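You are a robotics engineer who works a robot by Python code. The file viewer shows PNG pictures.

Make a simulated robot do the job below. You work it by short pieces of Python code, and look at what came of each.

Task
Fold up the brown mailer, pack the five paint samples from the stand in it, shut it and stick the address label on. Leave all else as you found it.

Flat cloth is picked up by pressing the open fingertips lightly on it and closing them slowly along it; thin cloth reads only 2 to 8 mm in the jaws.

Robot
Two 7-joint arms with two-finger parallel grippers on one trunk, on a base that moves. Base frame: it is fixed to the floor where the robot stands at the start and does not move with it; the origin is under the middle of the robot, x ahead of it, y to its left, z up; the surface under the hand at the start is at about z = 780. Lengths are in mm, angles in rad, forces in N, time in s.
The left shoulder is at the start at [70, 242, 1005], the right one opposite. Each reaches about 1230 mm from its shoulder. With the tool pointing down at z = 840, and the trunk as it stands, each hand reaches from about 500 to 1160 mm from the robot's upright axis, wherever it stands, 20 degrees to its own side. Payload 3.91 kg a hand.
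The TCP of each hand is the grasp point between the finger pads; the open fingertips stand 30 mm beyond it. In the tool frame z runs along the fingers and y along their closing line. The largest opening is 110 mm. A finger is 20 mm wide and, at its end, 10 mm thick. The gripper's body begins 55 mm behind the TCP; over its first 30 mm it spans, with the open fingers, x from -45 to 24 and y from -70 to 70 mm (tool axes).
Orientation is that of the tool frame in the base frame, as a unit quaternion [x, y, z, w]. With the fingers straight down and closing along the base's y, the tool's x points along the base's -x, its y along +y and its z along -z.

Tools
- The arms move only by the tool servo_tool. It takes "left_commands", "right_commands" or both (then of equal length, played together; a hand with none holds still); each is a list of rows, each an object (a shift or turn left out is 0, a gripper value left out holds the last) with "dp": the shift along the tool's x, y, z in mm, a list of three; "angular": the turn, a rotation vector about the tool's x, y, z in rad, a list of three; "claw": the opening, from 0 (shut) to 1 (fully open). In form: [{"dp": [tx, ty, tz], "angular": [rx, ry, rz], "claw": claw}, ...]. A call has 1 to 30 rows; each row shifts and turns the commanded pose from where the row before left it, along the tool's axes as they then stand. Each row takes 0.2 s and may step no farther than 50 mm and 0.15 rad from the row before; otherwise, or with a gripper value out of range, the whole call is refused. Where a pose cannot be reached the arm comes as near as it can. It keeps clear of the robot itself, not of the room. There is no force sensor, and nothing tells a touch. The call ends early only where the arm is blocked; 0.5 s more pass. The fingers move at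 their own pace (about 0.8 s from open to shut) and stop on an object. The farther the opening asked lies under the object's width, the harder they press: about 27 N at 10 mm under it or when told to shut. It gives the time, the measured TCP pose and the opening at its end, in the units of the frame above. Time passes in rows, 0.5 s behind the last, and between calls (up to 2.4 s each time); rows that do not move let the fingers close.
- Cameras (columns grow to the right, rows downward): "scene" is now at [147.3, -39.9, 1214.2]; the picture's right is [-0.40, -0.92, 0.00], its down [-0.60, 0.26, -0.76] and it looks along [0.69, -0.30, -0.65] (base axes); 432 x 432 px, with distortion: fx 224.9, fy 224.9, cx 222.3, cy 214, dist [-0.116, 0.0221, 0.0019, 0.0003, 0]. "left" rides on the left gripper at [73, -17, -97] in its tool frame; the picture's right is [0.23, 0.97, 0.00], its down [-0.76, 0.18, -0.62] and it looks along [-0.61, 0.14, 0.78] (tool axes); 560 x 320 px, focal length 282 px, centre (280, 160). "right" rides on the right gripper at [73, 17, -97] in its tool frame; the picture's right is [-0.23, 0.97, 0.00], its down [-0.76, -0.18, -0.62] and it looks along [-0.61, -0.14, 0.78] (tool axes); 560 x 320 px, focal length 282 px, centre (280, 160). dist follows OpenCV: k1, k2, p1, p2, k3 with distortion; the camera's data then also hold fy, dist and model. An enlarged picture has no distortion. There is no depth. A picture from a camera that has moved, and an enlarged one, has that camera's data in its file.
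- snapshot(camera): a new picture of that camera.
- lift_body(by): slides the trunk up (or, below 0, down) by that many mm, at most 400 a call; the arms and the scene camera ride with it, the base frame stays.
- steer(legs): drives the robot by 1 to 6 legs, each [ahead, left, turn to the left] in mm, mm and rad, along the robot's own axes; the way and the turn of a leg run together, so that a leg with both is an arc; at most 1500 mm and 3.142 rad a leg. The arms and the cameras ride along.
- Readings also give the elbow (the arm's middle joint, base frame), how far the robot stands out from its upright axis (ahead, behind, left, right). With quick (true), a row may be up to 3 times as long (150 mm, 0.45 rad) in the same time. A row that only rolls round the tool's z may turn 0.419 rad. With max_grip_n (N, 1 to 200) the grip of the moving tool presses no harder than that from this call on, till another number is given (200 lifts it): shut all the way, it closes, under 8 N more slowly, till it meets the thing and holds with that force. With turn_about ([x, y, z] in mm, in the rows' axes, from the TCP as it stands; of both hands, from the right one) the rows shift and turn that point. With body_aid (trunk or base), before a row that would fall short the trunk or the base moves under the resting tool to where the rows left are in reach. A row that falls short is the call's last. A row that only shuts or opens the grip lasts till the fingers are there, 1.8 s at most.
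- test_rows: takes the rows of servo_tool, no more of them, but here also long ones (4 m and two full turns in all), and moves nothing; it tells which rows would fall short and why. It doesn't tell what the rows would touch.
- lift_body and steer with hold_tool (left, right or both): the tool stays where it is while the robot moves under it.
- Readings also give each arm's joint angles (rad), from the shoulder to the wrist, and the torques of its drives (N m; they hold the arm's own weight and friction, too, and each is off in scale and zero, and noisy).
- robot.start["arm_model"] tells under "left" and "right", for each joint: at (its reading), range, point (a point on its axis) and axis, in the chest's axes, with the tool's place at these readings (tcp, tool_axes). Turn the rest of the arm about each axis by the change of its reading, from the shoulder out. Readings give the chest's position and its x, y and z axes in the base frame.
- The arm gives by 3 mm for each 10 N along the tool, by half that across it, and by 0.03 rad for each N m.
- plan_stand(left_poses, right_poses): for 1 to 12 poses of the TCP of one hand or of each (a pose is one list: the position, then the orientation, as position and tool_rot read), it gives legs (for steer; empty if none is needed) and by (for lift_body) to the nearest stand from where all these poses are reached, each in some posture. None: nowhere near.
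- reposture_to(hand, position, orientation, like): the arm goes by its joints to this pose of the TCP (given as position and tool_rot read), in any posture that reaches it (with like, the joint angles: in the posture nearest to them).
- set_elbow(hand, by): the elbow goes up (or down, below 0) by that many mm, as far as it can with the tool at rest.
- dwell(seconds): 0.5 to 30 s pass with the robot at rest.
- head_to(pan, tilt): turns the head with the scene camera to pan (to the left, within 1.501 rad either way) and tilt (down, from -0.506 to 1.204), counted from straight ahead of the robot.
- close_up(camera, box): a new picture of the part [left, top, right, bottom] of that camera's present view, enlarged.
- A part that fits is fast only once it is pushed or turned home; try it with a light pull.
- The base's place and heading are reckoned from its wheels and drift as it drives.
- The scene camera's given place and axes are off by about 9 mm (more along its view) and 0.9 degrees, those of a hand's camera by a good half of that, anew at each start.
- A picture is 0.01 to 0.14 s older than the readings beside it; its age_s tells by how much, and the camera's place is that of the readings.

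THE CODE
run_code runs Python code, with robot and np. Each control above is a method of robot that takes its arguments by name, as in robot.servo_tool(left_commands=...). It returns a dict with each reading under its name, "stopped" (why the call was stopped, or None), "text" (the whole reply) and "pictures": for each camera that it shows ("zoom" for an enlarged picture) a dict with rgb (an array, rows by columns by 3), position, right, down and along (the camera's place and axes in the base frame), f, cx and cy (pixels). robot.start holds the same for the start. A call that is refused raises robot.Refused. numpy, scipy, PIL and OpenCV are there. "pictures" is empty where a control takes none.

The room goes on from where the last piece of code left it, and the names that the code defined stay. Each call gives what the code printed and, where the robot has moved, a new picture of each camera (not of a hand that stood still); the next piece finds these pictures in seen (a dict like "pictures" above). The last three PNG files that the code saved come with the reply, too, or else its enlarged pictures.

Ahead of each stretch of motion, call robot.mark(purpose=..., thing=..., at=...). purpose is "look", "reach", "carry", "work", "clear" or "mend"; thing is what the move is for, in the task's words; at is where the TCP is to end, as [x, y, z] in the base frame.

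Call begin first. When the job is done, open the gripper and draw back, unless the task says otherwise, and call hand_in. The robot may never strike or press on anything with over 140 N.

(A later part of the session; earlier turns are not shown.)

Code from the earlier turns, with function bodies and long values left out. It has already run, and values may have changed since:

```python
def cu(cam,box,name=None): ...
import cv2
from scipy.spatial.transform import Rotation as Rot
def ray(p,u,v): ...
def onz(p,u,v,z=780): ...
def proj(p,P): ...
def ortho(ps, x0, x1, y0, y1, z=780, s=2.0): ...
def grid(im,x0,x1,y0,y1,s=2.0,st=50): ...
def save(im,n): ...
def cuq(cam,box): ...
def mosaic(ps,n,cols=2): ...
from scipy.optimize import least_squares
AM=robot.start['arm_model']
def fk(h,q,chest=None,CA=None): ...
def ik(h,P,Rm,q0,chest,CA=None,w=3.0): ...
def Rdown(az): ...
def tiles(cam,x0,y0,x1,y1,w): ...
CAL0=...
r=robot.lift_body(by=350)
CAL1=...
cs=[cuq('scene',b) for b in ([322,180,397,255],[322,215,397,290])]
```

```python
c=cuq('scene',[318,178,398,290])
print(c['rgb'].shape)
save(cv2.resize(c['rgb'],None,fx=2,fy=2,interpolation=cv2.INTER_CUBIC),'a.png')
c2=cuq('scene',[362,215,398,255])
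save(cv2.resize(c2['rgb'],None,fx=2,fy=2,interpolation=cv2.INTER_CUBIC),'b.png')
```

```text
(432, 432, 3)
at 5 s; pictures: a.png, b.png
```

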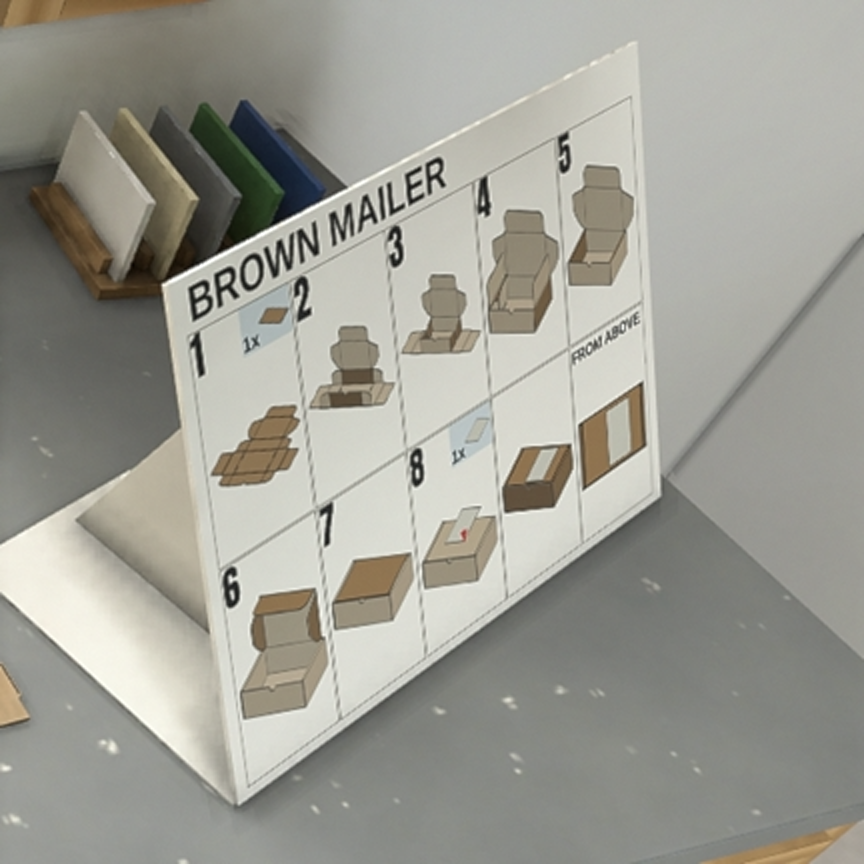

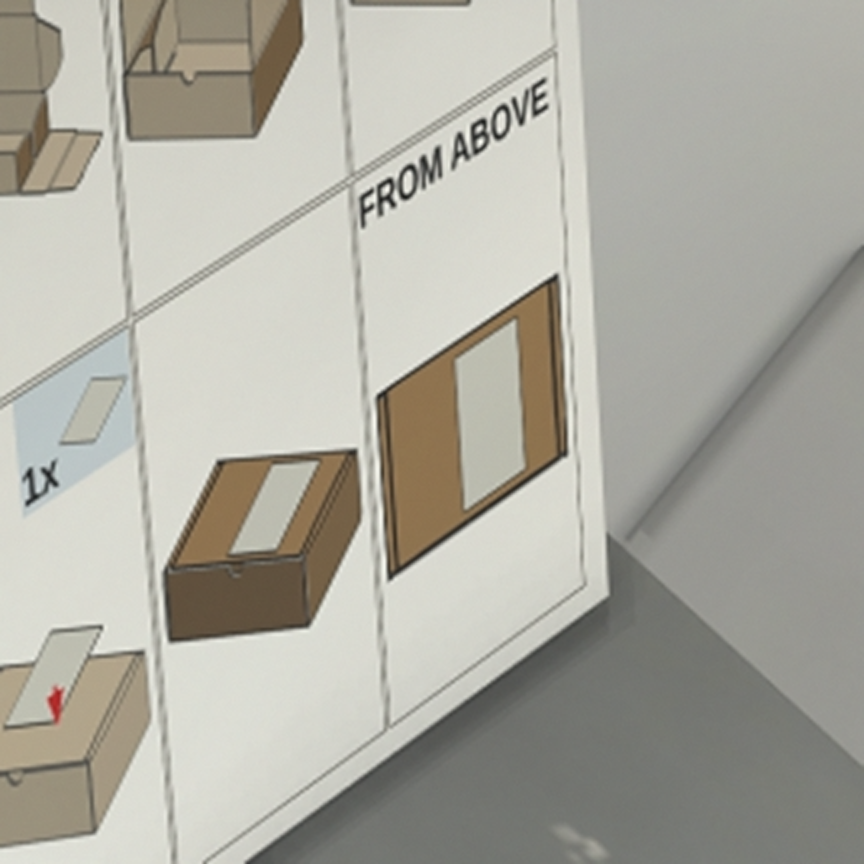

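```python
Hh=cv2.getPerspectiveTransform(np.float32([[377,396],[558,275],[567,455],[389,580]]),np.float32([[-110,70],[110,70],[110,-70],[-110,-70]]))
print(cv2.perspectiveTransform(np.float32([[[455,359],[517,319],[525,470],[464,512]]]),Hh)[0])
from scipy import ndimage as ndi
def specks(p,z=780):
    g=p['rgb'].astype(float); gray=g.mean(2)
    bg=cv2.medianBlur(p['rgb'],31).astype(float); bgg=bg.mean(2)
    d=cv2.GaussianBlur(gray-bgg,(0,0),1.0)
    lab,n=ndi.label(d>14); out=[]
    for i,sl in enumerate(ndi.find_objects(lab)):
        m=lab[sl]==i+1
        if m.sum()<6 or m.sum()>500: continue
        w=d[sl]*m; 
        if w.max()<24: continue
        cy,cx=ndi.center_of_mass(w); cy+=sl[0].start; cx+=sl[1].start
        if not(16<cy<gray.shape[0]-16 and 16<cx<gray.shape[1]-16): continue
        win=bg[int(cy)-15:int(cy)+16,int(cx)-15:int(cx)+16]
        if win.mean(2).std()>4 or np.ptp(win.mean((0,1)))>16 or win.mean()<70: continue
        P=onz(p,cx+.5,cy+.5,z)
        out.append((P,((cx+.5-p['cx'])/p['f'],(cy+.5-p['cy'])/p['f']),w.sum()))
    return out
views=[]
for ci,C in enumerate((CAL0,CAL1)):
    for cam in C:
        sp=[]
        for p in C[cam]:
            for s in specks(p):
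                if 300<s[0][0]<1100 and -1100<s[0][1]<150 and all(np.linalg.norm(s[0]-t[0])>4 for t in sp): sp.append(s)
        views.append((cam,C[cam][0],sp)); print(ci,cam,len(sp))
import matplotlib
```

```text
[[-17.96  58.96]
 [ 57.85  57.77]
 [ 57.76 -59.04]
 [-17.94 -58.54]]
0 scene 35
0 left 14
0 right 22
1 scene 53
1 left 11
1 right 25
Traceback (most recent call last):
  File "code10", line 30, in <module>
    import matplotlib
ModuleNotFoundError: No module named 'matplotlib'
at 5 s; pictures: none, as the robot has not moved
```

```python
COR={'scene':np.zeros(6),'left':np.zeros(6),'right':np.zeros(6)}
def fix(p,cam,c=None):
    c=COR[cam] if c is None else c
    A=np.stack([p['right'],p['down'],p['along']],1)
    U,_,Vt=np.linalg.svd(A); A=U@Vt
    A2=A@Rot.from_rotvec(c[3:]).as_matrix()
    q=dict(p); q['position']=np.array(p['position'])+A@c[:3]; q['right'],q['down'],q['along']=A2.T
    return q
def nplane(p,xy,z):
    d=p['along']+xy[0]*p['right']+xy[1]*p['down']; return p['position']+d*(z-p['position'][2])/d[2]
def pts_of(v,cor,z): 
    p=fix(v[1],v[0],cor[v[0]]); return np.array([nplane(p,s[1],z)[:2] for s in v[2]])
def match(A,B,rad,tol):
    best=(0,None)
    for a in A:
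        for b in B:
            d=a-b
            if np.linalg.norm(d)<rad:
                D=np.linalg.norm(A[:,None]-(B+d)[None],axis=2); n=(D.min(1)<tol).sum()
                if n>best[0]: best=(n,d)
    if best[1] is None: return []
    D=np.linalg.norm(A[:,None]-(B+best[1])[None],axis=2)
    return [(i,D[i].argmin()) for i in range(len(A)) if D[i].min()<tol]
ZT=780.
for it,(rad,tol) in enumerate([(45,6),(10,4),(5,3)]):
    PP=[pts_of(v,COR,ZT) for v in views]; M=[]
    for i in range(6):
        for j in range(i+1,6):
            m=match(PP[i],PP[j],rad,tol)
            if len(m)>=4: M+=[(i,a,j,b) for a,b in m]
    def f(x):
        cor={'scene':x[:6],'left':x[6:12],'right':x[12:18]}
        PP=[pts_of(v,cor,x[18]) for v in views]
        r=np.concatenate([PP[i][a]-PP[j][b] for i,a,j,b in M])/1.5
        pr=np.r_[x[:3]/6,x[3:6]/.010,x[6:9]/3,x[9:12]/.006,x[12:15]/3,x[15:18]/.006,(x[18]-780)/5]
        return np.r_[r,pr]
    s=least_squares(f,np.r_[COR['scene'],COR['left'],COR['right'],ZT],loss='soft_l1',x_scale=np.r_[([1]*3+[.002]*3)*3,1])
    x=s.x; COR={'scene':x[:6],'left':x[6:12],'right':x[12:18]}; ZT=x[18]
    print(len(M),np.sqrt(np.mean(s.fun[:-19]**2))*1.5,ZT); 
for k in COR: print(k,COR[k][:3],np.degrees(COR[k][3:]))
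# check against the finger pad corners in the hand cameras
def pose(r,h): return np.array(r[h+'_position']),Rot.from_quat(r[h+'_tool_rot']).as_matrix()
def fingermarks(r,h):
    P,R=pose(r,h); w=r[h+'_width']/2
    return np.array([P+R@np.array([x,y*w,30]) for y in(-1,1) for x in(-10,10)])
def mark(p,Ps,col=(255,0,0)):
    im=p['rgb'].copy() if 'im' not in p else p['im']
    for u,v in proj(p,Ps):
        if abs(u)<1e4 and abs(v)<1e4: cv2.circle(im,(int(round(u-.5)),int(round(v-.5))),2,col,-1)
    return im
ims=[]
for cam,b in (('right',[130,120,235,180]),('right',[350,70,455,130]),('left',[110,65,215,125]),('left',[340,115,445,175])):
    p=cuq(cam,b); im=mark(p,fingermarks(r,cam),(255,255,0)); q=fix(p,cam); q['im']=im; ims.append(mark(q,fingermarks(r,cam)))
mosaic(ims,'a.png')
ims=[]
for h,b in (('right',[258,95,318,155]),('left',[0,105,90,195])):
    p=cuq('scene',b); im=mark(p,fingermarks(r,h),(255,255,0)); q=fix(p,'scene'); q['im']=im; ims.append(mark(q,fingermarks(r,h)))
mosaic(ims,'b.png')
```

```text
116 1.6784310966631106 782.4358466754969
147 0.4549180023430154 782.4770546491028
146 0.4058724654022522 782.4198451034632
scene [ 4.35 -3.9   2.86] [-0.9   0.22 -0.59]
left [1.23 1.46 2.53] [ 0.11 -0.44 -0.21]
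right [-1.03 -2.65 -1.51] [-0.09  0.34  0.  ]
at 5 s; pictures: a.png, b.png
```

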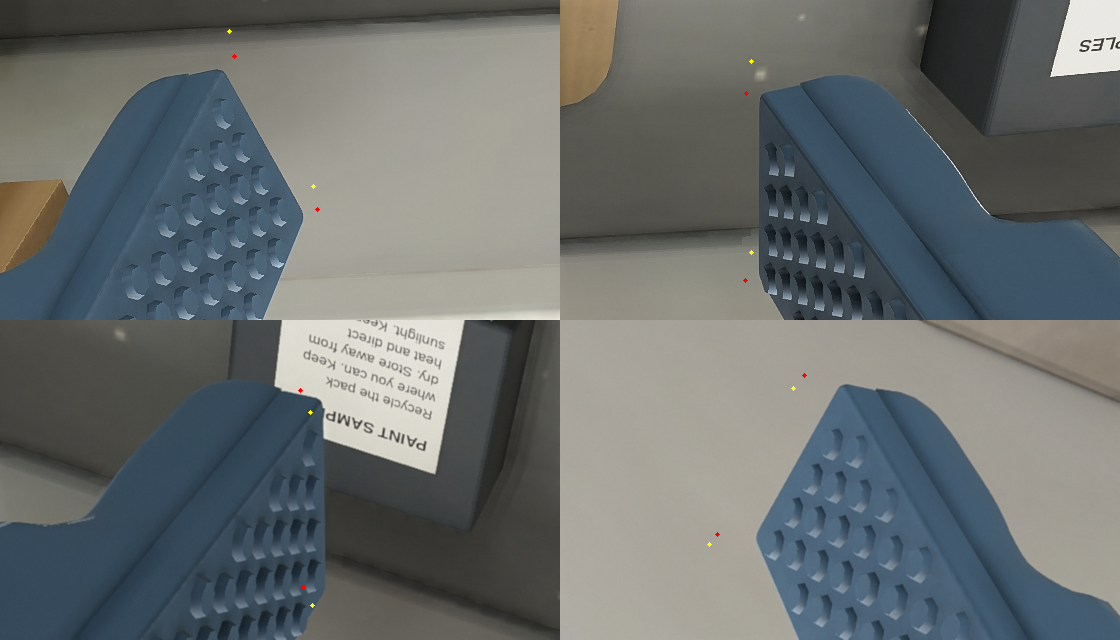

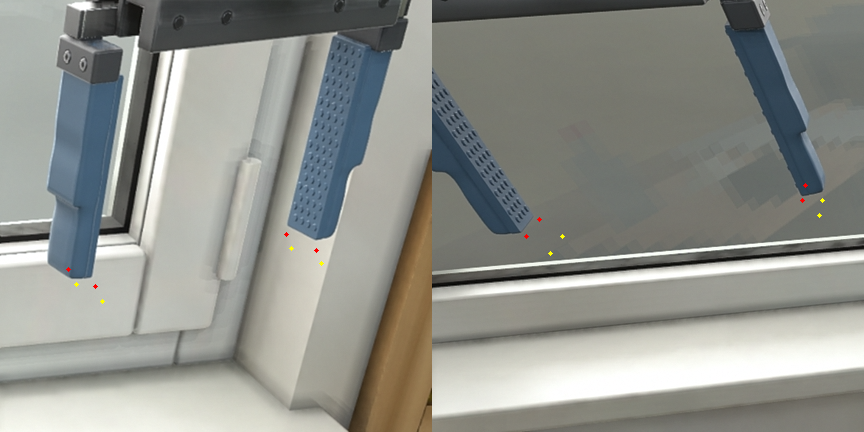

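```python
FO=[]
def addf(cam,p,r,h,obs):
    P,R=pose(r,h); w=r[h+'_width']/2
    for (u,v) in obs:
        uv=proj(fix(p,cam),fingermarks(r,h)); k=np.linalg.norm(uv-[u,v],axis=1).argmin()
        FO.append((cam,{a:b for a,b in p.items() if a!='rgb'},P,R,w,k,u,v))
for cam,b,obs in (('right',[130,120,235,180],[(222,69),(304,216)]),('right',[350,70,455,130],[(202,94),(200,283)]),('left',[110,65,215,125],[(322,81),(325,278)]),('left',[340,115,445,175],[(284,64),(196,220)])):
    addf(cam,cuq(cam,b),r,cam,obs)
addf('scene',cuq('scene',[258,95,318,155]),r,'right',[(288,229),(317,239),(92,277)])
addf('scene',cuq('scene',[0,105,90,195]),r,'left',[(98,216),(89,232),(371,194)])
def fres(cor,e):
    out=[]
    for cam,p,P,R,w,k,u,v in FO:
        X=P+R@np.array([(-1,1)[k%2]*(10+e[0]),(-1,1)[k//2]*(w+e[1]),30+e[2]])
        q=fix(p,cam,cor[cam]); dist=(X-q['position'])@q['along']
        out.append((proj(q,X)[0]-[u,v])*dist/q['f']/(1.0 if cam=='scene' else .3))
    return np.concatenate(out)
def f(x):
    cor={'scene':x[:6],'left':x[6:12],'right':x[12:18]}
    PP=[pts_of(v,cor,x[18]) for v in views]
    r_=np.concatenate([PP[i][a]-PP[j][b] for i,a,j,b in M])/1.0
    pr=np.r_[x[:3]/6,x[3:6]/.010,x[6:9]/3,x[9:12]/.006,x[12:15]/3,x[15:18]/.006,(x[18]-780)/5,x[19:22]/.7]
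    return np.r_[r_,fres(cor,x[19:22]),pr]
s=least_squares(f,np.r_[COR['scene'],COR['left'],COR['right'],ZT,0,0,0],loss='soft_l1',x_scale=np.r_[([1]*3+[.002]*3)*3,1,1,1,1])
x=s.x; COR={'scene':x[:6],'left':x[6:12],'right':x[12:18]}; ZT=x[18]
print(np.sqrt(np.mean(s.fun[:2*len(M)]**2)),ZT,x[19:],fres(COR,x[19:]))
for k in COR: print(k,COR[k][:3],np.degrees(COR[k][3:]))
im=ortho([fix(p,'scene') for p in CAL0['scene']],390,950,-620,-60,z=ZT+3)
save(grid(im,390,950,-620,-60),'a.png')
```

```text
0.4809503690458083 779.7055027766611 [-0.34  0.02 -0.31] [ 0.86 -0.78  1.22  0.09  0.08  1.15  0.07 -0.25 -0.76 -0.82 -1.13 -1.65 -0.22  0.7  -0.33  0.85  0.3  -0.41  0.29  1.93  1.19  1.26 -0.04 -0.51 -1.92 -0.05
 -3.52  0.78]
scene [ 4.49 -3.13  6.24] [-0.93  0.26 -0.55]
left [-1.81  0.5   5.09] [ 0.1  -0.36 -0.15]
right [-0.88 -3.39  1.63] [-0.07  0.25  0.04]
at 5 s; pictures: a.png
```

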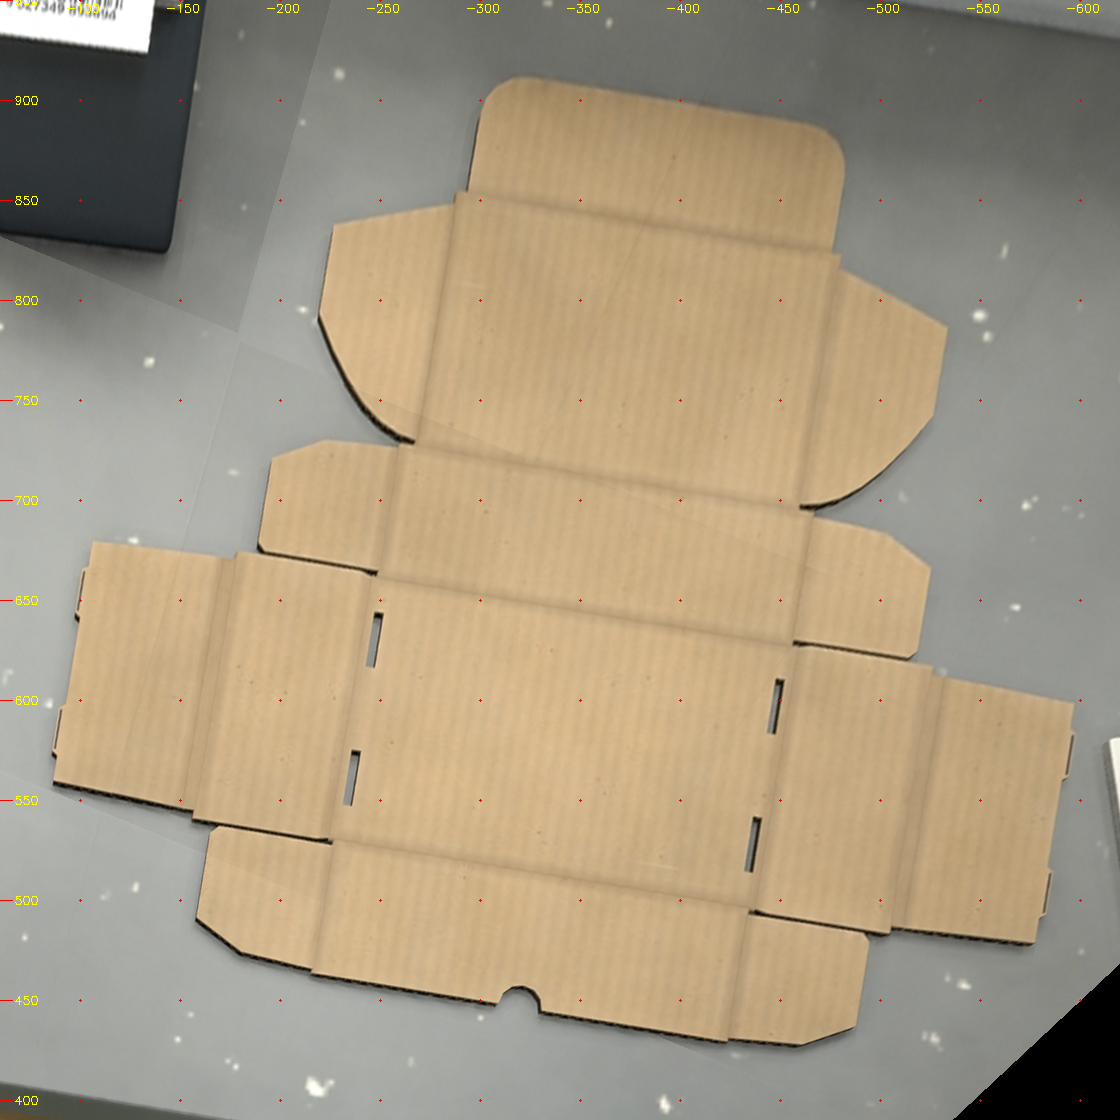

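```python
def Rz(a): return Rot.from_rotvec([0,0,a]).as_matrix()
def orthoF(ps,O,eu,ev,u0,u1,v0,v1,s=2.0,st=50,g=True):
    if isinstance(ps,dict): ps=[ps]
    H=int((u1-u0)*s);W=int((v1-v0)*s)
    UU,VV=np.meshgrid(u1-(np.arange(H)+.5)/s,v1-(np.arange(W)+.5)/s,indexing='ij')
    P=np.array(O)+UU.reshape(-1,1)*eu+VV.reshape(-1,1)*ev
    out=np.zeros((H,W,3),np.uint8)
    for p in ps:
        uv=proj(p,P).astype(np.float32); front=((P-p['position'])@p['along']>0).reshape(H,W)
        mx=uv[:,0].reshape(H,W)-.5;my=uv[:,1].reshape(H,W)-.5
        im=cv2.remap(p['rgb'],mx,my,cv2.INTER_CUBIC)
        m=(mx>1)&(mx<p['rgb'].shape[1]-2)&(my>1)&(my<p['rgb'].shape[0]-2)&front
        out[m]=im[m]
    return grid(out,u0,u1,v0,v1,s,st) if g else out
ZT=780.
B0=np.array([579,-342,783.]); A0=np.radians(-9.34); RB=Rz(A0)
im=orthoF([fix(p,'scene') for p in CAL0['scene']],B0,RB[:,0],RB[:,1],-150,100,-270,270,s=3,st=20); save(im,'a.png')
im=orthoF([fix(p,'scene') for p in CAL0['scene']],B0,RB[:,0],RB[:,1],50,350,-200,200,s=3,st=20); save(im,'b.png')
def tri(obs):
    A=np.zeros((3,3));b=np.zeros(3); rs=[ray(*o) for o in obs]
    for o,d in rs: N=np.eye(3)-np.outer(d,d); A+=N; b+=N@o
    X=np.linalg.solve(A,b); return X,[round(float(np.linalg.norm(np.cross(X-o,d))),1) for o,d in rs]
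sR=fix(cuq('right',[25,55,165,135]),'right'); sS=fix(cuq('scene',[305,180,355,230]),'scene')
SAM0={}
for n,a,b in [('white near',(323,134),(163,209)),('white far',(381,300),(90,106)),('cream near',(264,131),(213,205)),('cream far',(328,297),(134,103)),('grey near',(205,128),(261,201)),('grey far',(276,295),(178,100)),('green near',(146,125),(308,197)),('green far',(222,293),(223,97)),('blue near',(87,122),(355,193)),('blue far',(168,291),(268,94)),('white bot near',(382,83),(129,293))]:
    X,e=tri([(sR,*a),(sS,*b)]); SAM0[n]=X; print(n,X,e)
lR=fix(cuq('right',[390,20,530,100]),'right'); lS=fix(cuq('scene',[142,210,192,260]),'scene'); lL=fix(cuq('left',[110,25,250,105]),'left')
LAB0={}
for n,o in dict(nr=[(lR,264,43),(lS,294,267),(lL,224,54)],nl=[(lR,420,27),(lS,136,297),(lL,359,101)],fl=[(lR,346,244),(lS,122,137),(lL,327,275)],fr=[(lR,207,257),(lS,268,111)],barl=[(lR,425,80),(lS,108,261),(lL,371,153)],barr=[(lR,225,101),(lS,311,224),(lL,199,95)]).items():
    X,e=tri(o); LAB0[n]=X; print(n,X,e)
cf=fix(c,'scene'); print('card',onz(cf,119,402),onz(cf,330,248))
```

```text
white near [ 743.01 -870.88  864.52] [0.5, 0.5]
white far [ 847.21 -901.34  865.41] [0.3, 0.3]
cream near [ 733.59 -901.57  865.33] [0.1, 0.1]
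cream far [ 837.67 -930.68  866.31] [0.1, 0.1]
grey near [ 724.39 -931.53  866.26] [0.1, 0.1]
grey far [ 829.2  -960.92  866.23] [0.1, 0.1]
green near [ 715.28 -961.01  867.33] [0.2, 0.2]
green far [ 820.59 -992.33  865.96] [0.2, 0.2]
blue near [ 706.17 -990.43  868.38] [0.2, 0.2]
blue far [  811.95 -1023.82   865.68] [0.2, 0.2]
white bot near [ 741.25 -867.68  796.35] [0.5, 0.5]
nr [ 795.74 -119.45  853.88] [0.7, 0.6, 0.1]
nl [805.1  -44.26 854.27] [0.9, 1.2, 0.6]
fl [918.39 -58.19 854.23] [0.8, 0.8, 0.3]
fr [ 908.19 -134.09  854.99] [0.6, 0.6]
barl [833.42 -35.78 854.37] [1.1, 1.1, 0.4]
barr [ 822.06 -134.36  852.48] [0.9, 0.4, 0.6]
card [ 392.75 -648.09  780.  ] [  454.36 -1064.41   780.  ]
at 5 s; pictures: a.png, b.png
```

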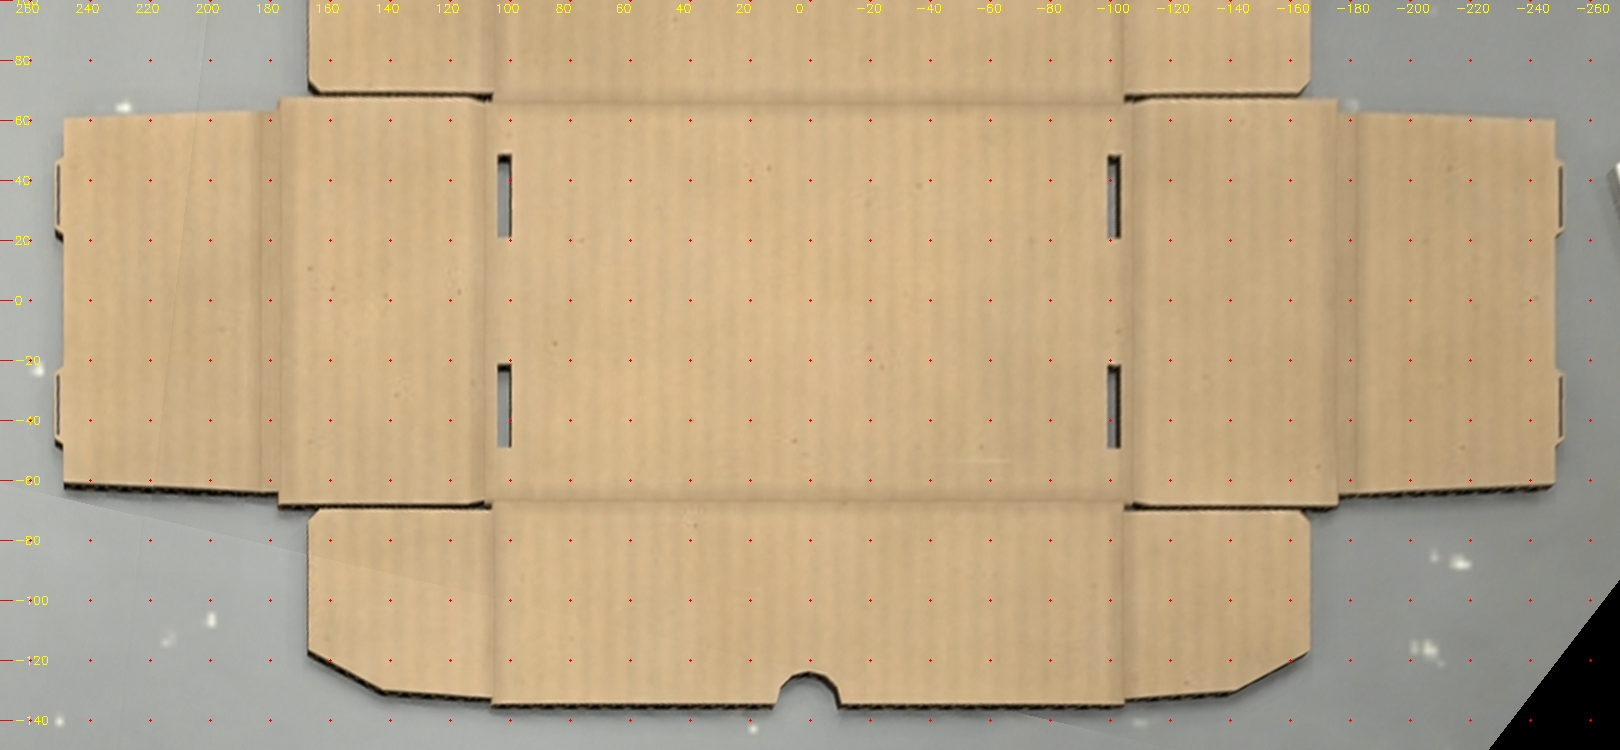

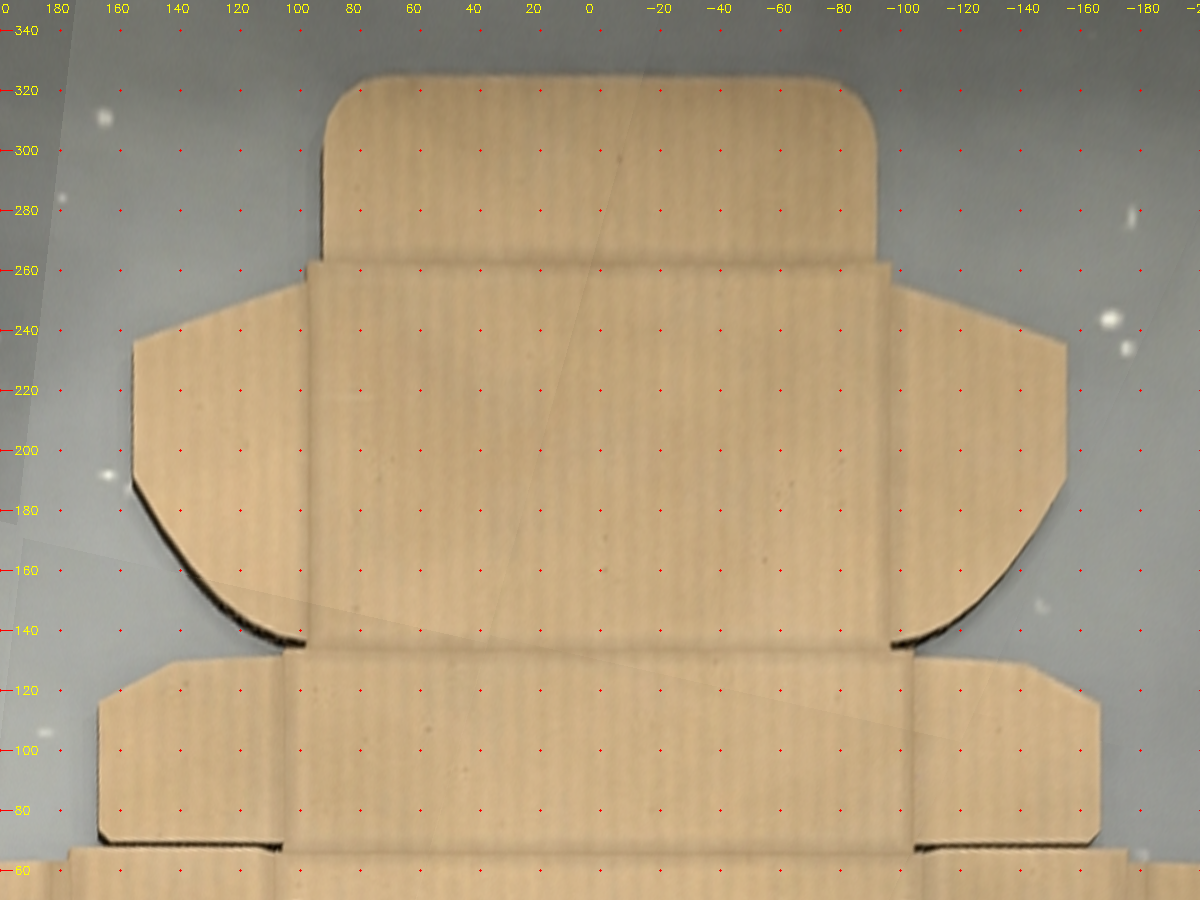

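```python
SP0=np.array([np.r_[p,780] for p in pts_of(views[3],COR,780.)])
dth=A0-0.006; d=Rz(-(0.006+dth/2))@np.array([-188+1,-104+3,0])
print(d,dth)
robot.mark(purpose='reach',thing='brown mailer',at=[590,-320,900])
r=robot.steer(legs=[[float(d[0]),float(d[1]),float(dth)]])
r=robot.head_to(pan=-0.1,tilt=0.9); print(r['text'])
```

```text
[-178.5  -115.35    0.  ] -0.16901375213627037
t: 8.2
left_position: [453.0, -98.8, 1427.2]
left_tool_rot: [0.085, 0.996, 0.001, -0.001]
left_width: 110.2
left_joint angles: [1.634, 0.66, -1.091, 2.004, -1.295, 2.014, -1.724]
left_joint torques: [46.07, -0.73, 16.03, -1.82, -0.04, -0.17, 0.01]
left_elbow: [412.4, 353.0, 1397.8]
right_position: [370.7, -652.9, 1365.0]
right_tool_rot: [0.086, 0.996, 0.001, 0.0]
right_width: 110.1
right_joint angles: [1.415, 1.215, -0.958, 1.981, -1.433, 2.014, -2.361]
right_joint torques: [28.39, 6.42, 16.81, -2.8, 0.04, -0.11, 0.38]
right_elbow: [-29.0, -876.7, 1341.2]
trunk travel left (down, up): [-800.0, 140.0]
robot x, y, heading: [-188.8, -97.8, -0.172]
stands out: [712.0, 270.0, 637.0, 835.0]
chest position: [-177.2, -102.5, 1353.9]
chest axes: [[0.9855, -0.1693, -0.0088], [0.1694, 0.9856, 0.0021], [0.0084, -0.0036, 1.0]]
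head pan, tilt: [-0.101, 0.901]
at 8 s; pictures: scene, right, left
```

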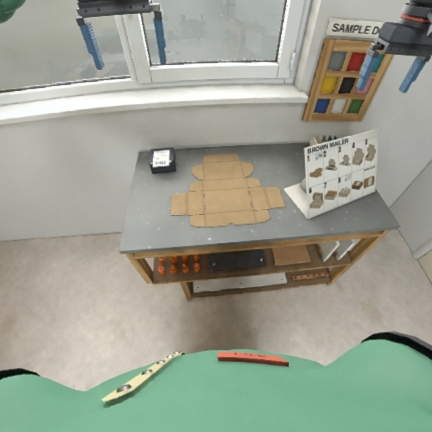

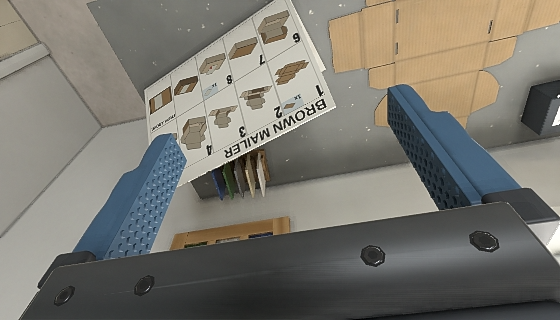

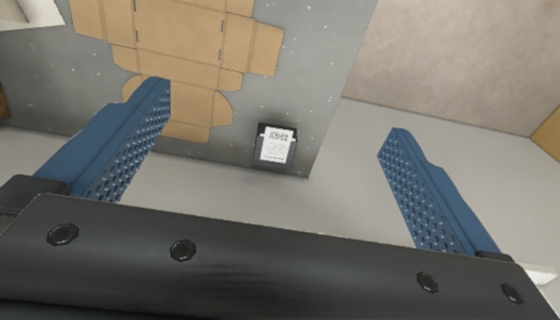

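```python
CAL2=dict(scene=tiles('scene',115,145,400,255,72),left=tiles('left',0,0,370,180,140),right=tiles('right',310,0,560,170,140))
def mkviews(C):
    vs=[]
    for cam in C:
        sp=[]
        for p in C[cam]:
            for s in specks(p):
                if 250<s[0][0]<1100 and -1100<s[0][1]<150 and all(np.linalg.norm(s[0]-t[0])>4 for t in sp): sp.append(s)
        vs.append((cam,C[cam][0],sp))
    return vs
views=views[:6]+mkviews(CAL2); print([len(v[2]) for v in views])
def T2(P,t): # new odom frame -> start frame
    return (P-[600,-300])@Rz(t[2])[:2,:2].T+[600,-300]+t[:2]
x=np.r_[COR['scene'],COR['left'],COR['right'],780,0,0,0,0,0,0]
def allp(x):
    cor={'scene':x[:6],'left':x[6:12],'right':x[12:18]}
    return cor,[pts_of(v,cor,x[18]) if i<6 else T2(pts_of(v,cor,x[18]),x[22:25]) for i,v in enumerate(views)]
for rad,tol in [(30,5),(6,3)]:
    cor,PP=allp(x); M=[]
    for i in range(9):
        for j in range(i+1,9):
            m=match(PP[i],PP[j],rad,tol)
            if len(m)>=4: M+=[(i,a,j,b) for a,b in m]
    def f(x):
        cor,PP=allp(x)
        r_=np.concatenate([PP[i][a]-PP[j][b] for i,a,j,b in M])/1.5
        pr=np.r_[x[:3]/6,x[3:6]/.010,x[6:9]/3,x[9:12]/.006,x[12:15]/3,x[15:18]/.006,(x[18]-780)/5,x[19:22]/.7]
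        return np.r_[r_,fres(cor,x[19:22]),pr]
    s=least_squares(f,x,loss='soft_l1',x_scale=np.r_[([1]*3+[.002]*3)*3,1,1,1,1,1,1,.002]); x=s.x
    print(len(M),1.5*np.sqrt(np.mean(s.fun[:2*len(M)]**2)),x[18:24],np.degrees(x[24]))
COR={'scene':x[:6],'left':x[6:12],'right':x[12:18]}; XC=x.copy()
for k in COR: print(k,COR[k][:3],np.degrees(COR[k][3:]))
def old2new(P,t=XC[22:25]):
    P=np.array(P,float); Q=P.copy(); Q[:2]=Rz(-t[2])[:2,:2]@(P[:2]-[600,-300]-t[:2])+[600,-300]; return Q
B1=old2new(B0); A1=A0-XC[24]; RB=Rz(A1); print(B1,np.degrees(A1))
save(orthoF([fix(p,'left') for p in CAL2['left']],B1,RB[:,0],RB[:,1],-100,350,-280,300,s=2,st=50),'a.png')
save(orthoF([fix(p,'scene') for p in CAL2['scene']],B1,RB[:,0],RB[:,1],-240,350,-320,470,s=1.6,st=50),'b.png')
cc=[cuq('right',b) for b in ([135,0,345,120],[135,70,345,190])]
save(np.vstack([cv2.resize(c['rgb'],None,fx=2,fy=2,interpolation=cv2.INTER_CUBIC) for c in cc])[::-1,::-1].copy(),'c.png')
```

```text
[35, 14, 22, 53, 11, 25, 45, 27, 10]
384 0.7720094595411591 [781.68  -0.11   1.1   -0.72   0.9    0.58] 0.08000504843342404
378 0.6642242228001363 [781.73  -0.11   1.08  -0.8    0.88   0.62] 0.07772023272993775
scene [ 1.61 -2.66  3.24] [-0.87  0.49 -0.41]
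left [-1.93  0.91  1.79] [ 0.01 -0.34  0.01]
right [-0.64 -2.65 -1.5 ] [0.06 0.14 0.16]
[ 578.07 -342.6   783.  ] -9.417720232729938
at 8 s; pictures: a.png, b.png, c.png
```

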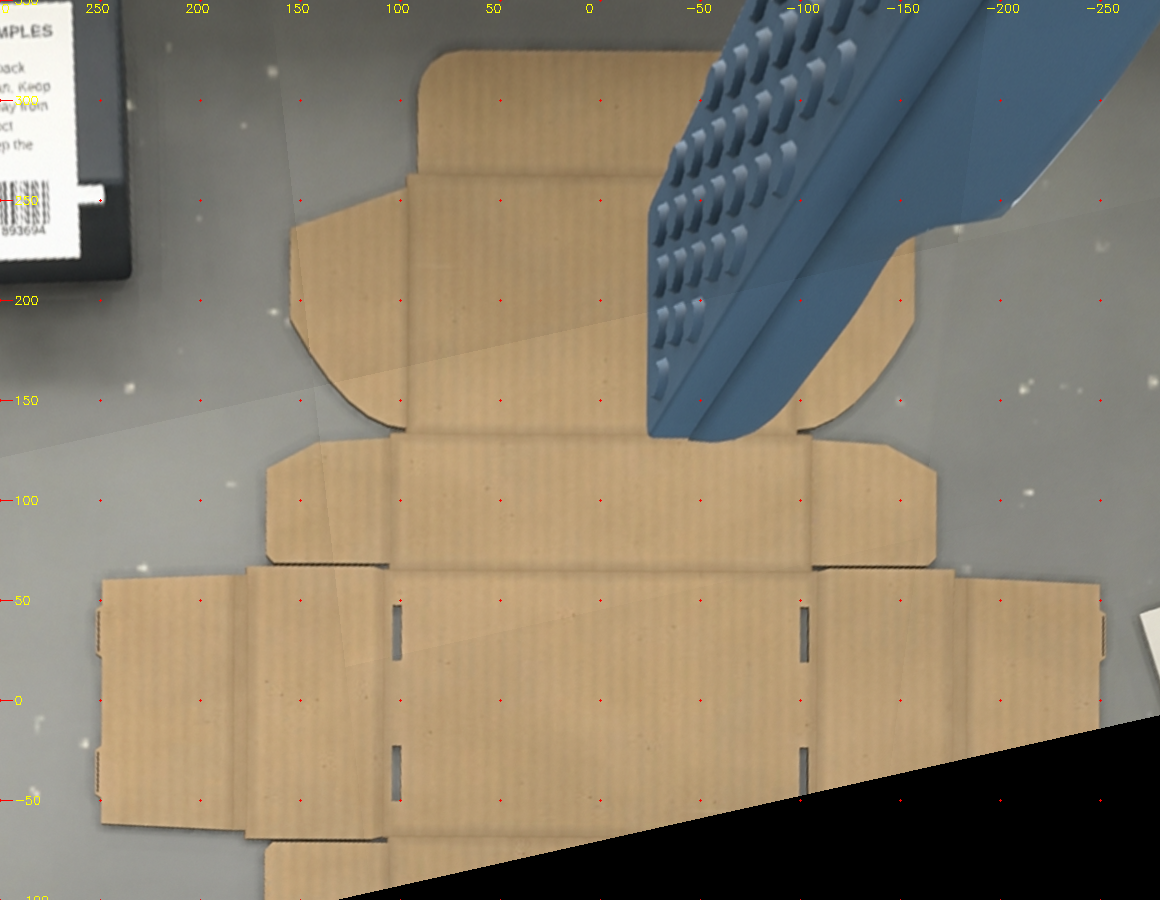

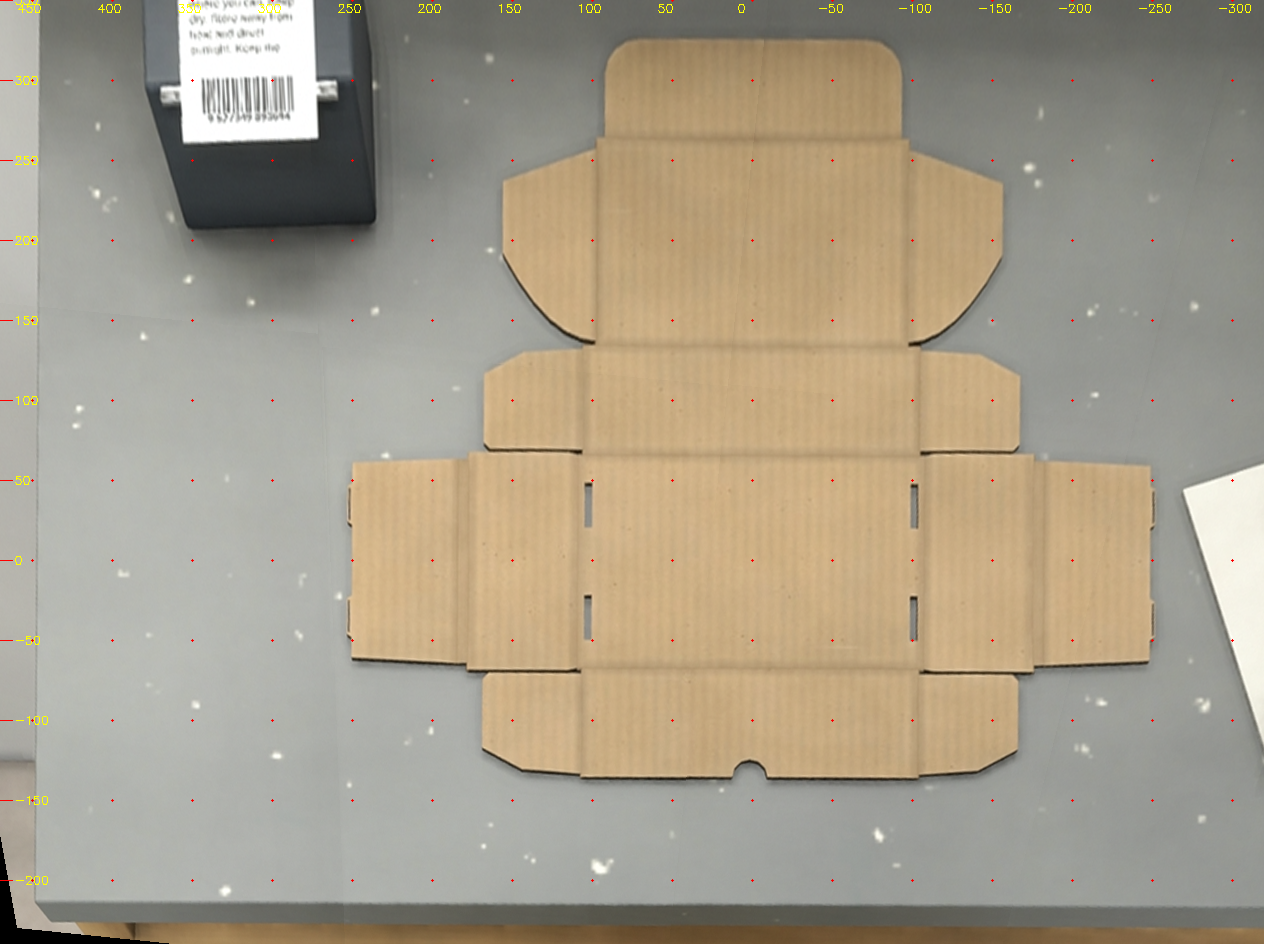

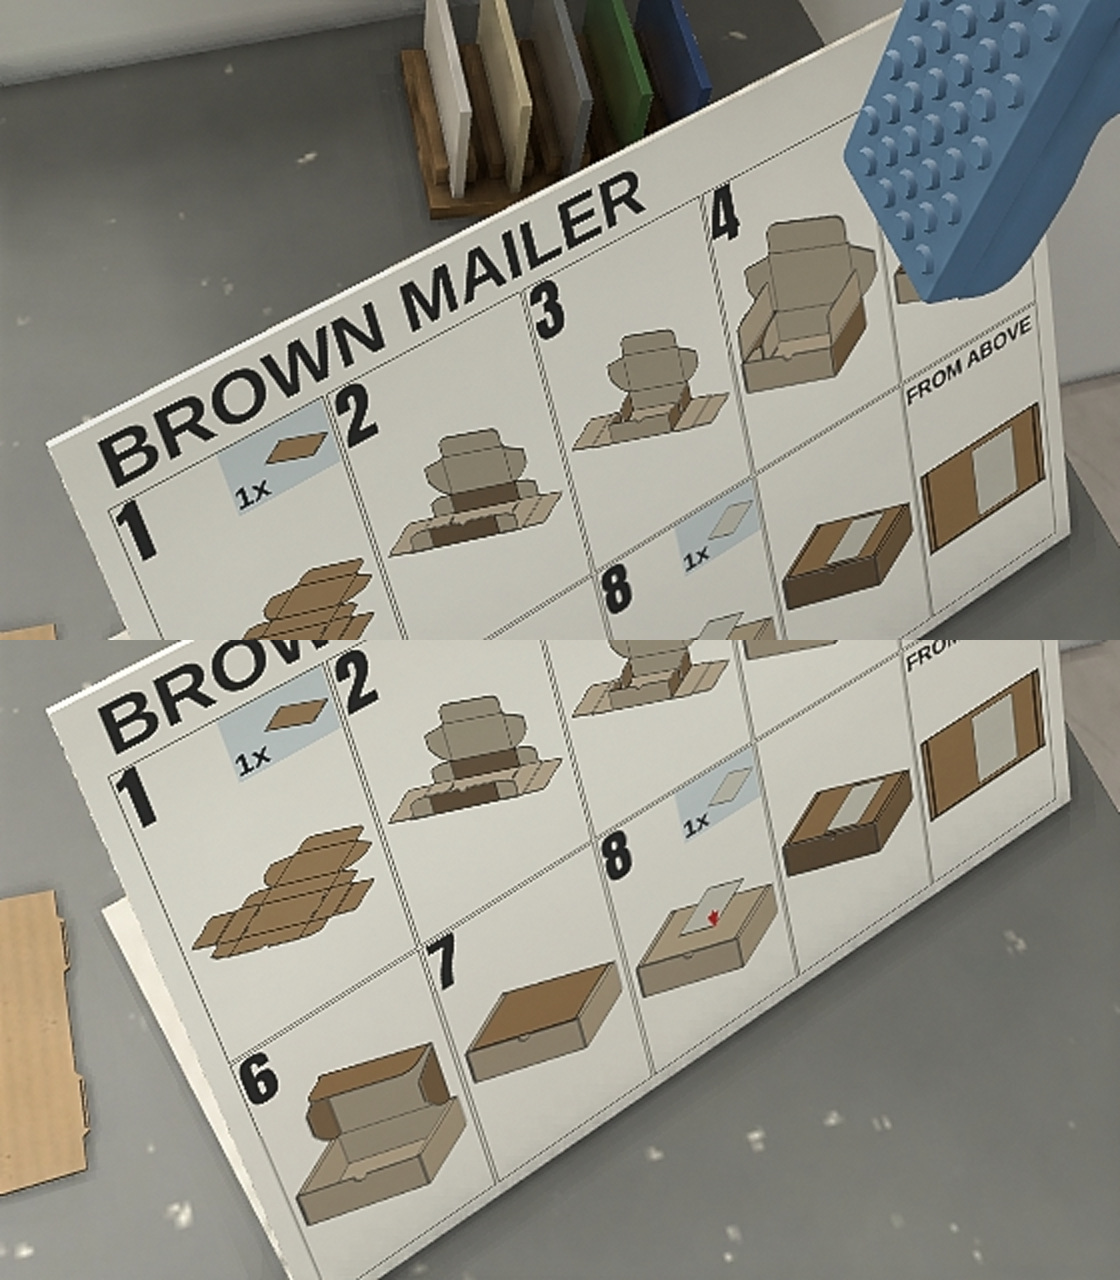

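```python
from scipy.spatial.transform import Slerp
WO=B1+RB@np.array([-97,110,0]); WO[2]=780.; WR=RB.copy()
def w2b(p): return WO+WR@np.array(p,float)
def b2w(p): return WR.T@(np.array(p,float)-WO)
def ori(az,tu=0,tv=0):
    # az: camera side in W (deg); tips lean toward +u by tu, toward +v by tv (deg)
    return Rot.from_rotvec(np.radians([tv,-tu,0])).as_matrix()@Rdown(az)
def PT(p,R,claw=None,off=(0,0,30)):  # pose (W) with the tool point `off` at p
    return (np.array(p,float)-R@np.array(off,float),R,claw)
def meas(r,h):
    P,R=pose(r,h); return b2w(P),WR.T@R
LAST=r
CMD={h:(*meas(r,h),1.0) for h in('left','right')}
def ang(A,B): return np.linalg.norm(Rot.from_matrix(A.T@B).as_rotvec())
def seg(a,b,via=(),n=None,v=45,w=0.14,ease=True,ro=(0,1),co=(0,1)):
    cp=[a[0]]+[np.array(x,float) for x in via]+[b[0]]
    def bez(t):
        q=list(cp)
        while len(q)>1: q=[q[i]*(1-t)+q[i+1]*t for i in range(len(q)-1)]
        return q[0]
    T=np.linspace(0,1,200); Q=np.array([bez(t) for t in T]); S=np.r_[0,np.cumsum(np.linalg.norm(np.diff(Q,axis=0),axis=1))]
    sl=Slerp([0,1],Rot.from_matrix([a[1],b[1]])); cb=a[2] if b[2] is None else b[2]
    def mk(n):
        out=[]
        if ease and n>2:
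            k=min(3,n//3+0.5); wt=np.minimum(1,np.minimum(np.arange(1,n+1),np.arange(n,0,-1))/k); ss=np.cumsum(wt)/wt.sum()
        else: ss=np.arange(1,n+1)/n
        for s in ss:
            p=np.array([np.interp(s*S[-1],S,Q[:,i]) for i in range(3)]) if S[-1]>1e-6 else b[0]
            sr=np.clip((s-ro[0])/(ro[1]-ro[0]),0,1); sc_=np.clip((s-co[0])/(co[1]-co[0]),0,1)
            out.append((p,sl(sr).as_matrix(),a[2]+(cb-a[2])*sc_))
        return out
    if n: return mk(n)
    for n in range(1,200):
        o=mk(n); pp=[a]+o
        if all(np.linalg.norm(pp[i+1][0]-pp[i][0])<=v and ang(pp[i][1],pp[i+1][1])<=w for i in range(n)): return o
def rows(h,path):
    p,R,c=CMD[h]; out=[]
    for q,Q,cl in path:
        row={'dp':[float(x) for x in R.T@(q-p)],'angular':[float(x) for x in Rot.from_matrix(R.T@Q).as_rotvec()]}
        if cl is not None: row['claw']=float(np.clip(cl,0,1))
        out.append(row); p,R=q,Q
    return out
def pad(L,R):
    n=max(len(L or []),len(R or []))
    return [None if not X else list(X)+[X[-1]]*(n-len(X)) for X in (L,R)]
def show(r,hs=('left','right')):
    for h in hs:
        p,R=meas(r,h); c=CMD[h]
        print(h,'tip',(p+R[:,2]*30).round(1),'err',(p-c[0]).round(1),'rot err',np.degrees(Rot.from_matrix(R@c[1].T).as_rotvec()).round(1),'w',r[h+'_width'],'q',r[h+'_joint angles'],'elb',b2w(r[h+'_elbow']).round())
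    if r['stopped']: print('STOPPED',r['stopped'],r['text'][:400])
def go(L=None,R=None,quiet=False,**kw):
    global LAST
    L,R=pad(L,R); n=len(L or R)
    for i in range(0,n,30):
        a={}
        if L: a['left_commands']=rows('left',L[i:i+30])
        if R: a['right_commands']=rows('right',R[i:i+30])
        r=robot.servo_tool(**a,**kw); LAST=r
        for h,X in(('left',L),('right',R)):
            if X:
                e=X[min(i+30,n)-1]; CMD[h]=(e[0],e[1],CMD[h][2] if e[2] is None else e[2])
        if r['stopped']: break
    if not quiet or r['stopped']: show(r)
    return r
def test(L=None,R=None):
    L,R=pad(L,R); a={}; n=len(L or R); k=int(np.ceil(n/30))
    idx=sorted(set(list(range(k-1,n,k))+[n-1]))[-30:]
    if L: a['left_commands']=rows('left',[L[i] for i in idx])
    if R: a['right_commands']=rows('right',[R[i] for i in idx])
    t=robot.test_rows(**a); print(n,'rows:',t['text'][:900]); return t
def mk(purpose,thing,p): robot.mark(purpose=purpose,thing=thing,at=[float(x) for x in w2b(p[0] if isinstance(p,tuple) else p)])
print(CMD['left'][0],CMD['right'][0])
Lh=PT([97+38,-110+52,12],ori(180),0.65)
pL=seg(CMD['left'],Lh,via=[Lh[0]+[0,0,200]])
Rs=PT([-185,-95,40],ori(180,30),0.0)
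pR=seg(CMD['right'],Rs,via=[[-170,-150,480]])
t=test(pL,pR); print(t.keys())
```

```text
[-66.27 110.04 647.2 ] [ -56.79 -450.05  585.  ]
18 rows: every row is in reach
dict_keys(['stopped', 'text', 'every row is in reach', 'pictures'])
at 8 s; pictures: scene
```

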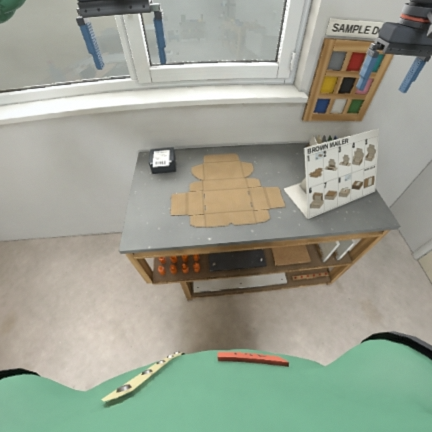

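```python
mk('reach','brown mailer',Lh)
r=go(pL,pR)
```

```text
left tip [131.9 -57.8  12.8] err [-3.1  0.1  0.8] rot err [0.2 0.  0. ] w 71.7 q [1.232, 0.264, -1.696, 1.293, -1.845, 1.279, -2.044] elb [-128.  350.  391.]
right tip [-185.8  -95.9   41.9] err [-0.7 -1.   1.9] rot err [0.1 0.2 0.3] w 0.0 q [0.909, 0.77, -1.726, 2.311, -2.873, 1.503, -1.484] elb [-311. -589.  314.]
at 13 s; pictures: scene, right, left
```

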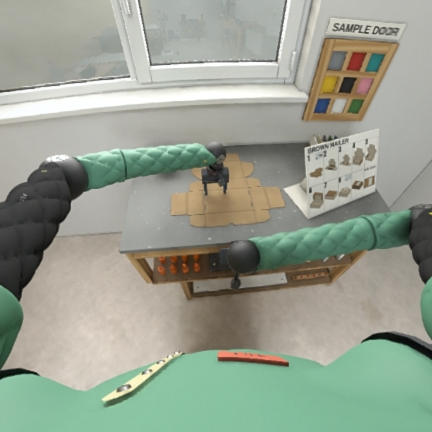

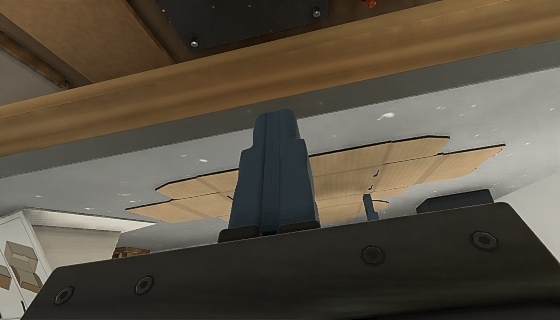

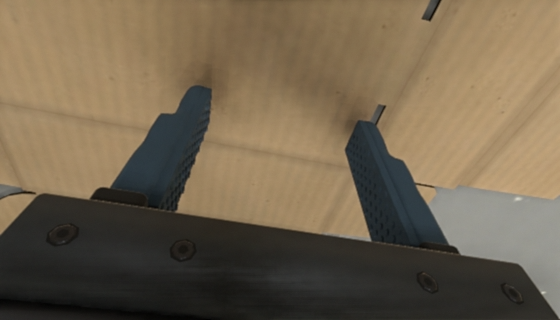

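```python
def sync(*hs):
    for h in hs: CMD[h]=(*meas(LAST,h),CMD[h][2])
sync('left','right')
print(LAST['left_joint torques'])
t=PT([134,-58,0.5],ori(180))
r=go(seg(CMD['left'],t,n=3)); print(r['left_joint torques'])
```

```text
[55.87, -1.2, 16.36, 4.65, 0.04, 0.06, -0.08]
left tip [134.9 -57.2   2.5] err [0.8 0.9 2. ] rot err [-0.1 -0.2  0.1] w 71.7 q [1.222, 0.258, -1.698, 1.272, -1.85, 1.264, -2.054] elb [-129.  349.  384.]
right tip [-188.   -96.6   42.8] err [-2.2 -0.6  0.9] rot err [-0.1 -0.1 -0. ] w 0.0 q [0.909, 0.77, -1.726, 2.309, -2.871, 1.501, -1.484] elb [-310. -590.  317.]
[53.2, 1.45, 13.77, 3.42, -0.64, -0.67, -0.14]
at 14 s; pictures: scene, left
```

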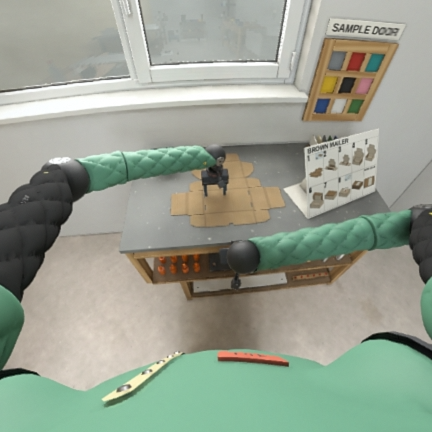

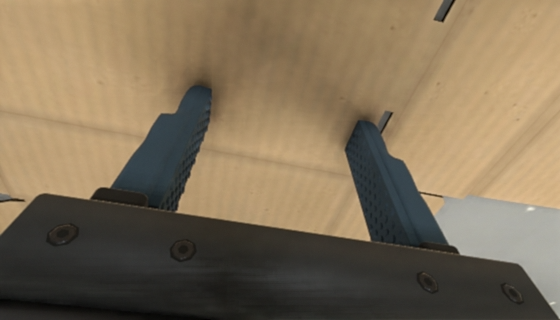

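```python
t=PT([134-97,-58+110,0.0],ori(180))
mk('carry','brown mailer',t)
r=go(seg(CMD['left'],t,v=25)); print(r['left_joint torques'])
def sct(box,w=72): return [fix(p,'scene') for p in tiles('scene',*box,w)]
def wbox(pts,m=6):
    uv=proj(fix(seen_sc(),'scene'),[w2b(p) for p in pts]); return [max(0,uv[:,0].min()-m),max(0,uv[:,1].min()-m),min(432,uv[:,0].max()+m),min(432,uv[:,1].max()+m)]
def seen_sc(): return robot.snapshot(camera='scene')['pictures']['scene']
def topview(z=3,u=(-160,340),v=(-280,280),s=2,name='a.png',st=50):
    b=wbox([[a,c,z] for a in u for c in v],2)
    ps=sct(b,min(72,b[2]-b[0],b[3]-b[1])); im=orthoF(ps,w2b([0,0,z]),WR[:,0],WR[:,1],*u,*v,s=s,st=st); save(im,name); return ps
topview()
```

```text
left tip [38.3 52.4  2.8] err [1.2 0.5 2.8] rot err [-0.2 -0.4 -0.2] w 71.4 q [1.213, 0.517, -1.744, 1.632, -1.932, 1.248, -1.934] elb [-170.  480.  399.]
right tip [-188.   -96.    42.8] err [-2.2 -0.1  0.9] rot err [0. 0. 0.] w 0.0 q [0.909, 0.771, -1.724, 2.309, -2.871, 1.499, -1.485] elb [-310. -593.  314.]
[41.88, 4.85, 10.72, 4.2, 0.45, 0.38, -0.07]
at 16 s; pictures: scene, left, a.png
```

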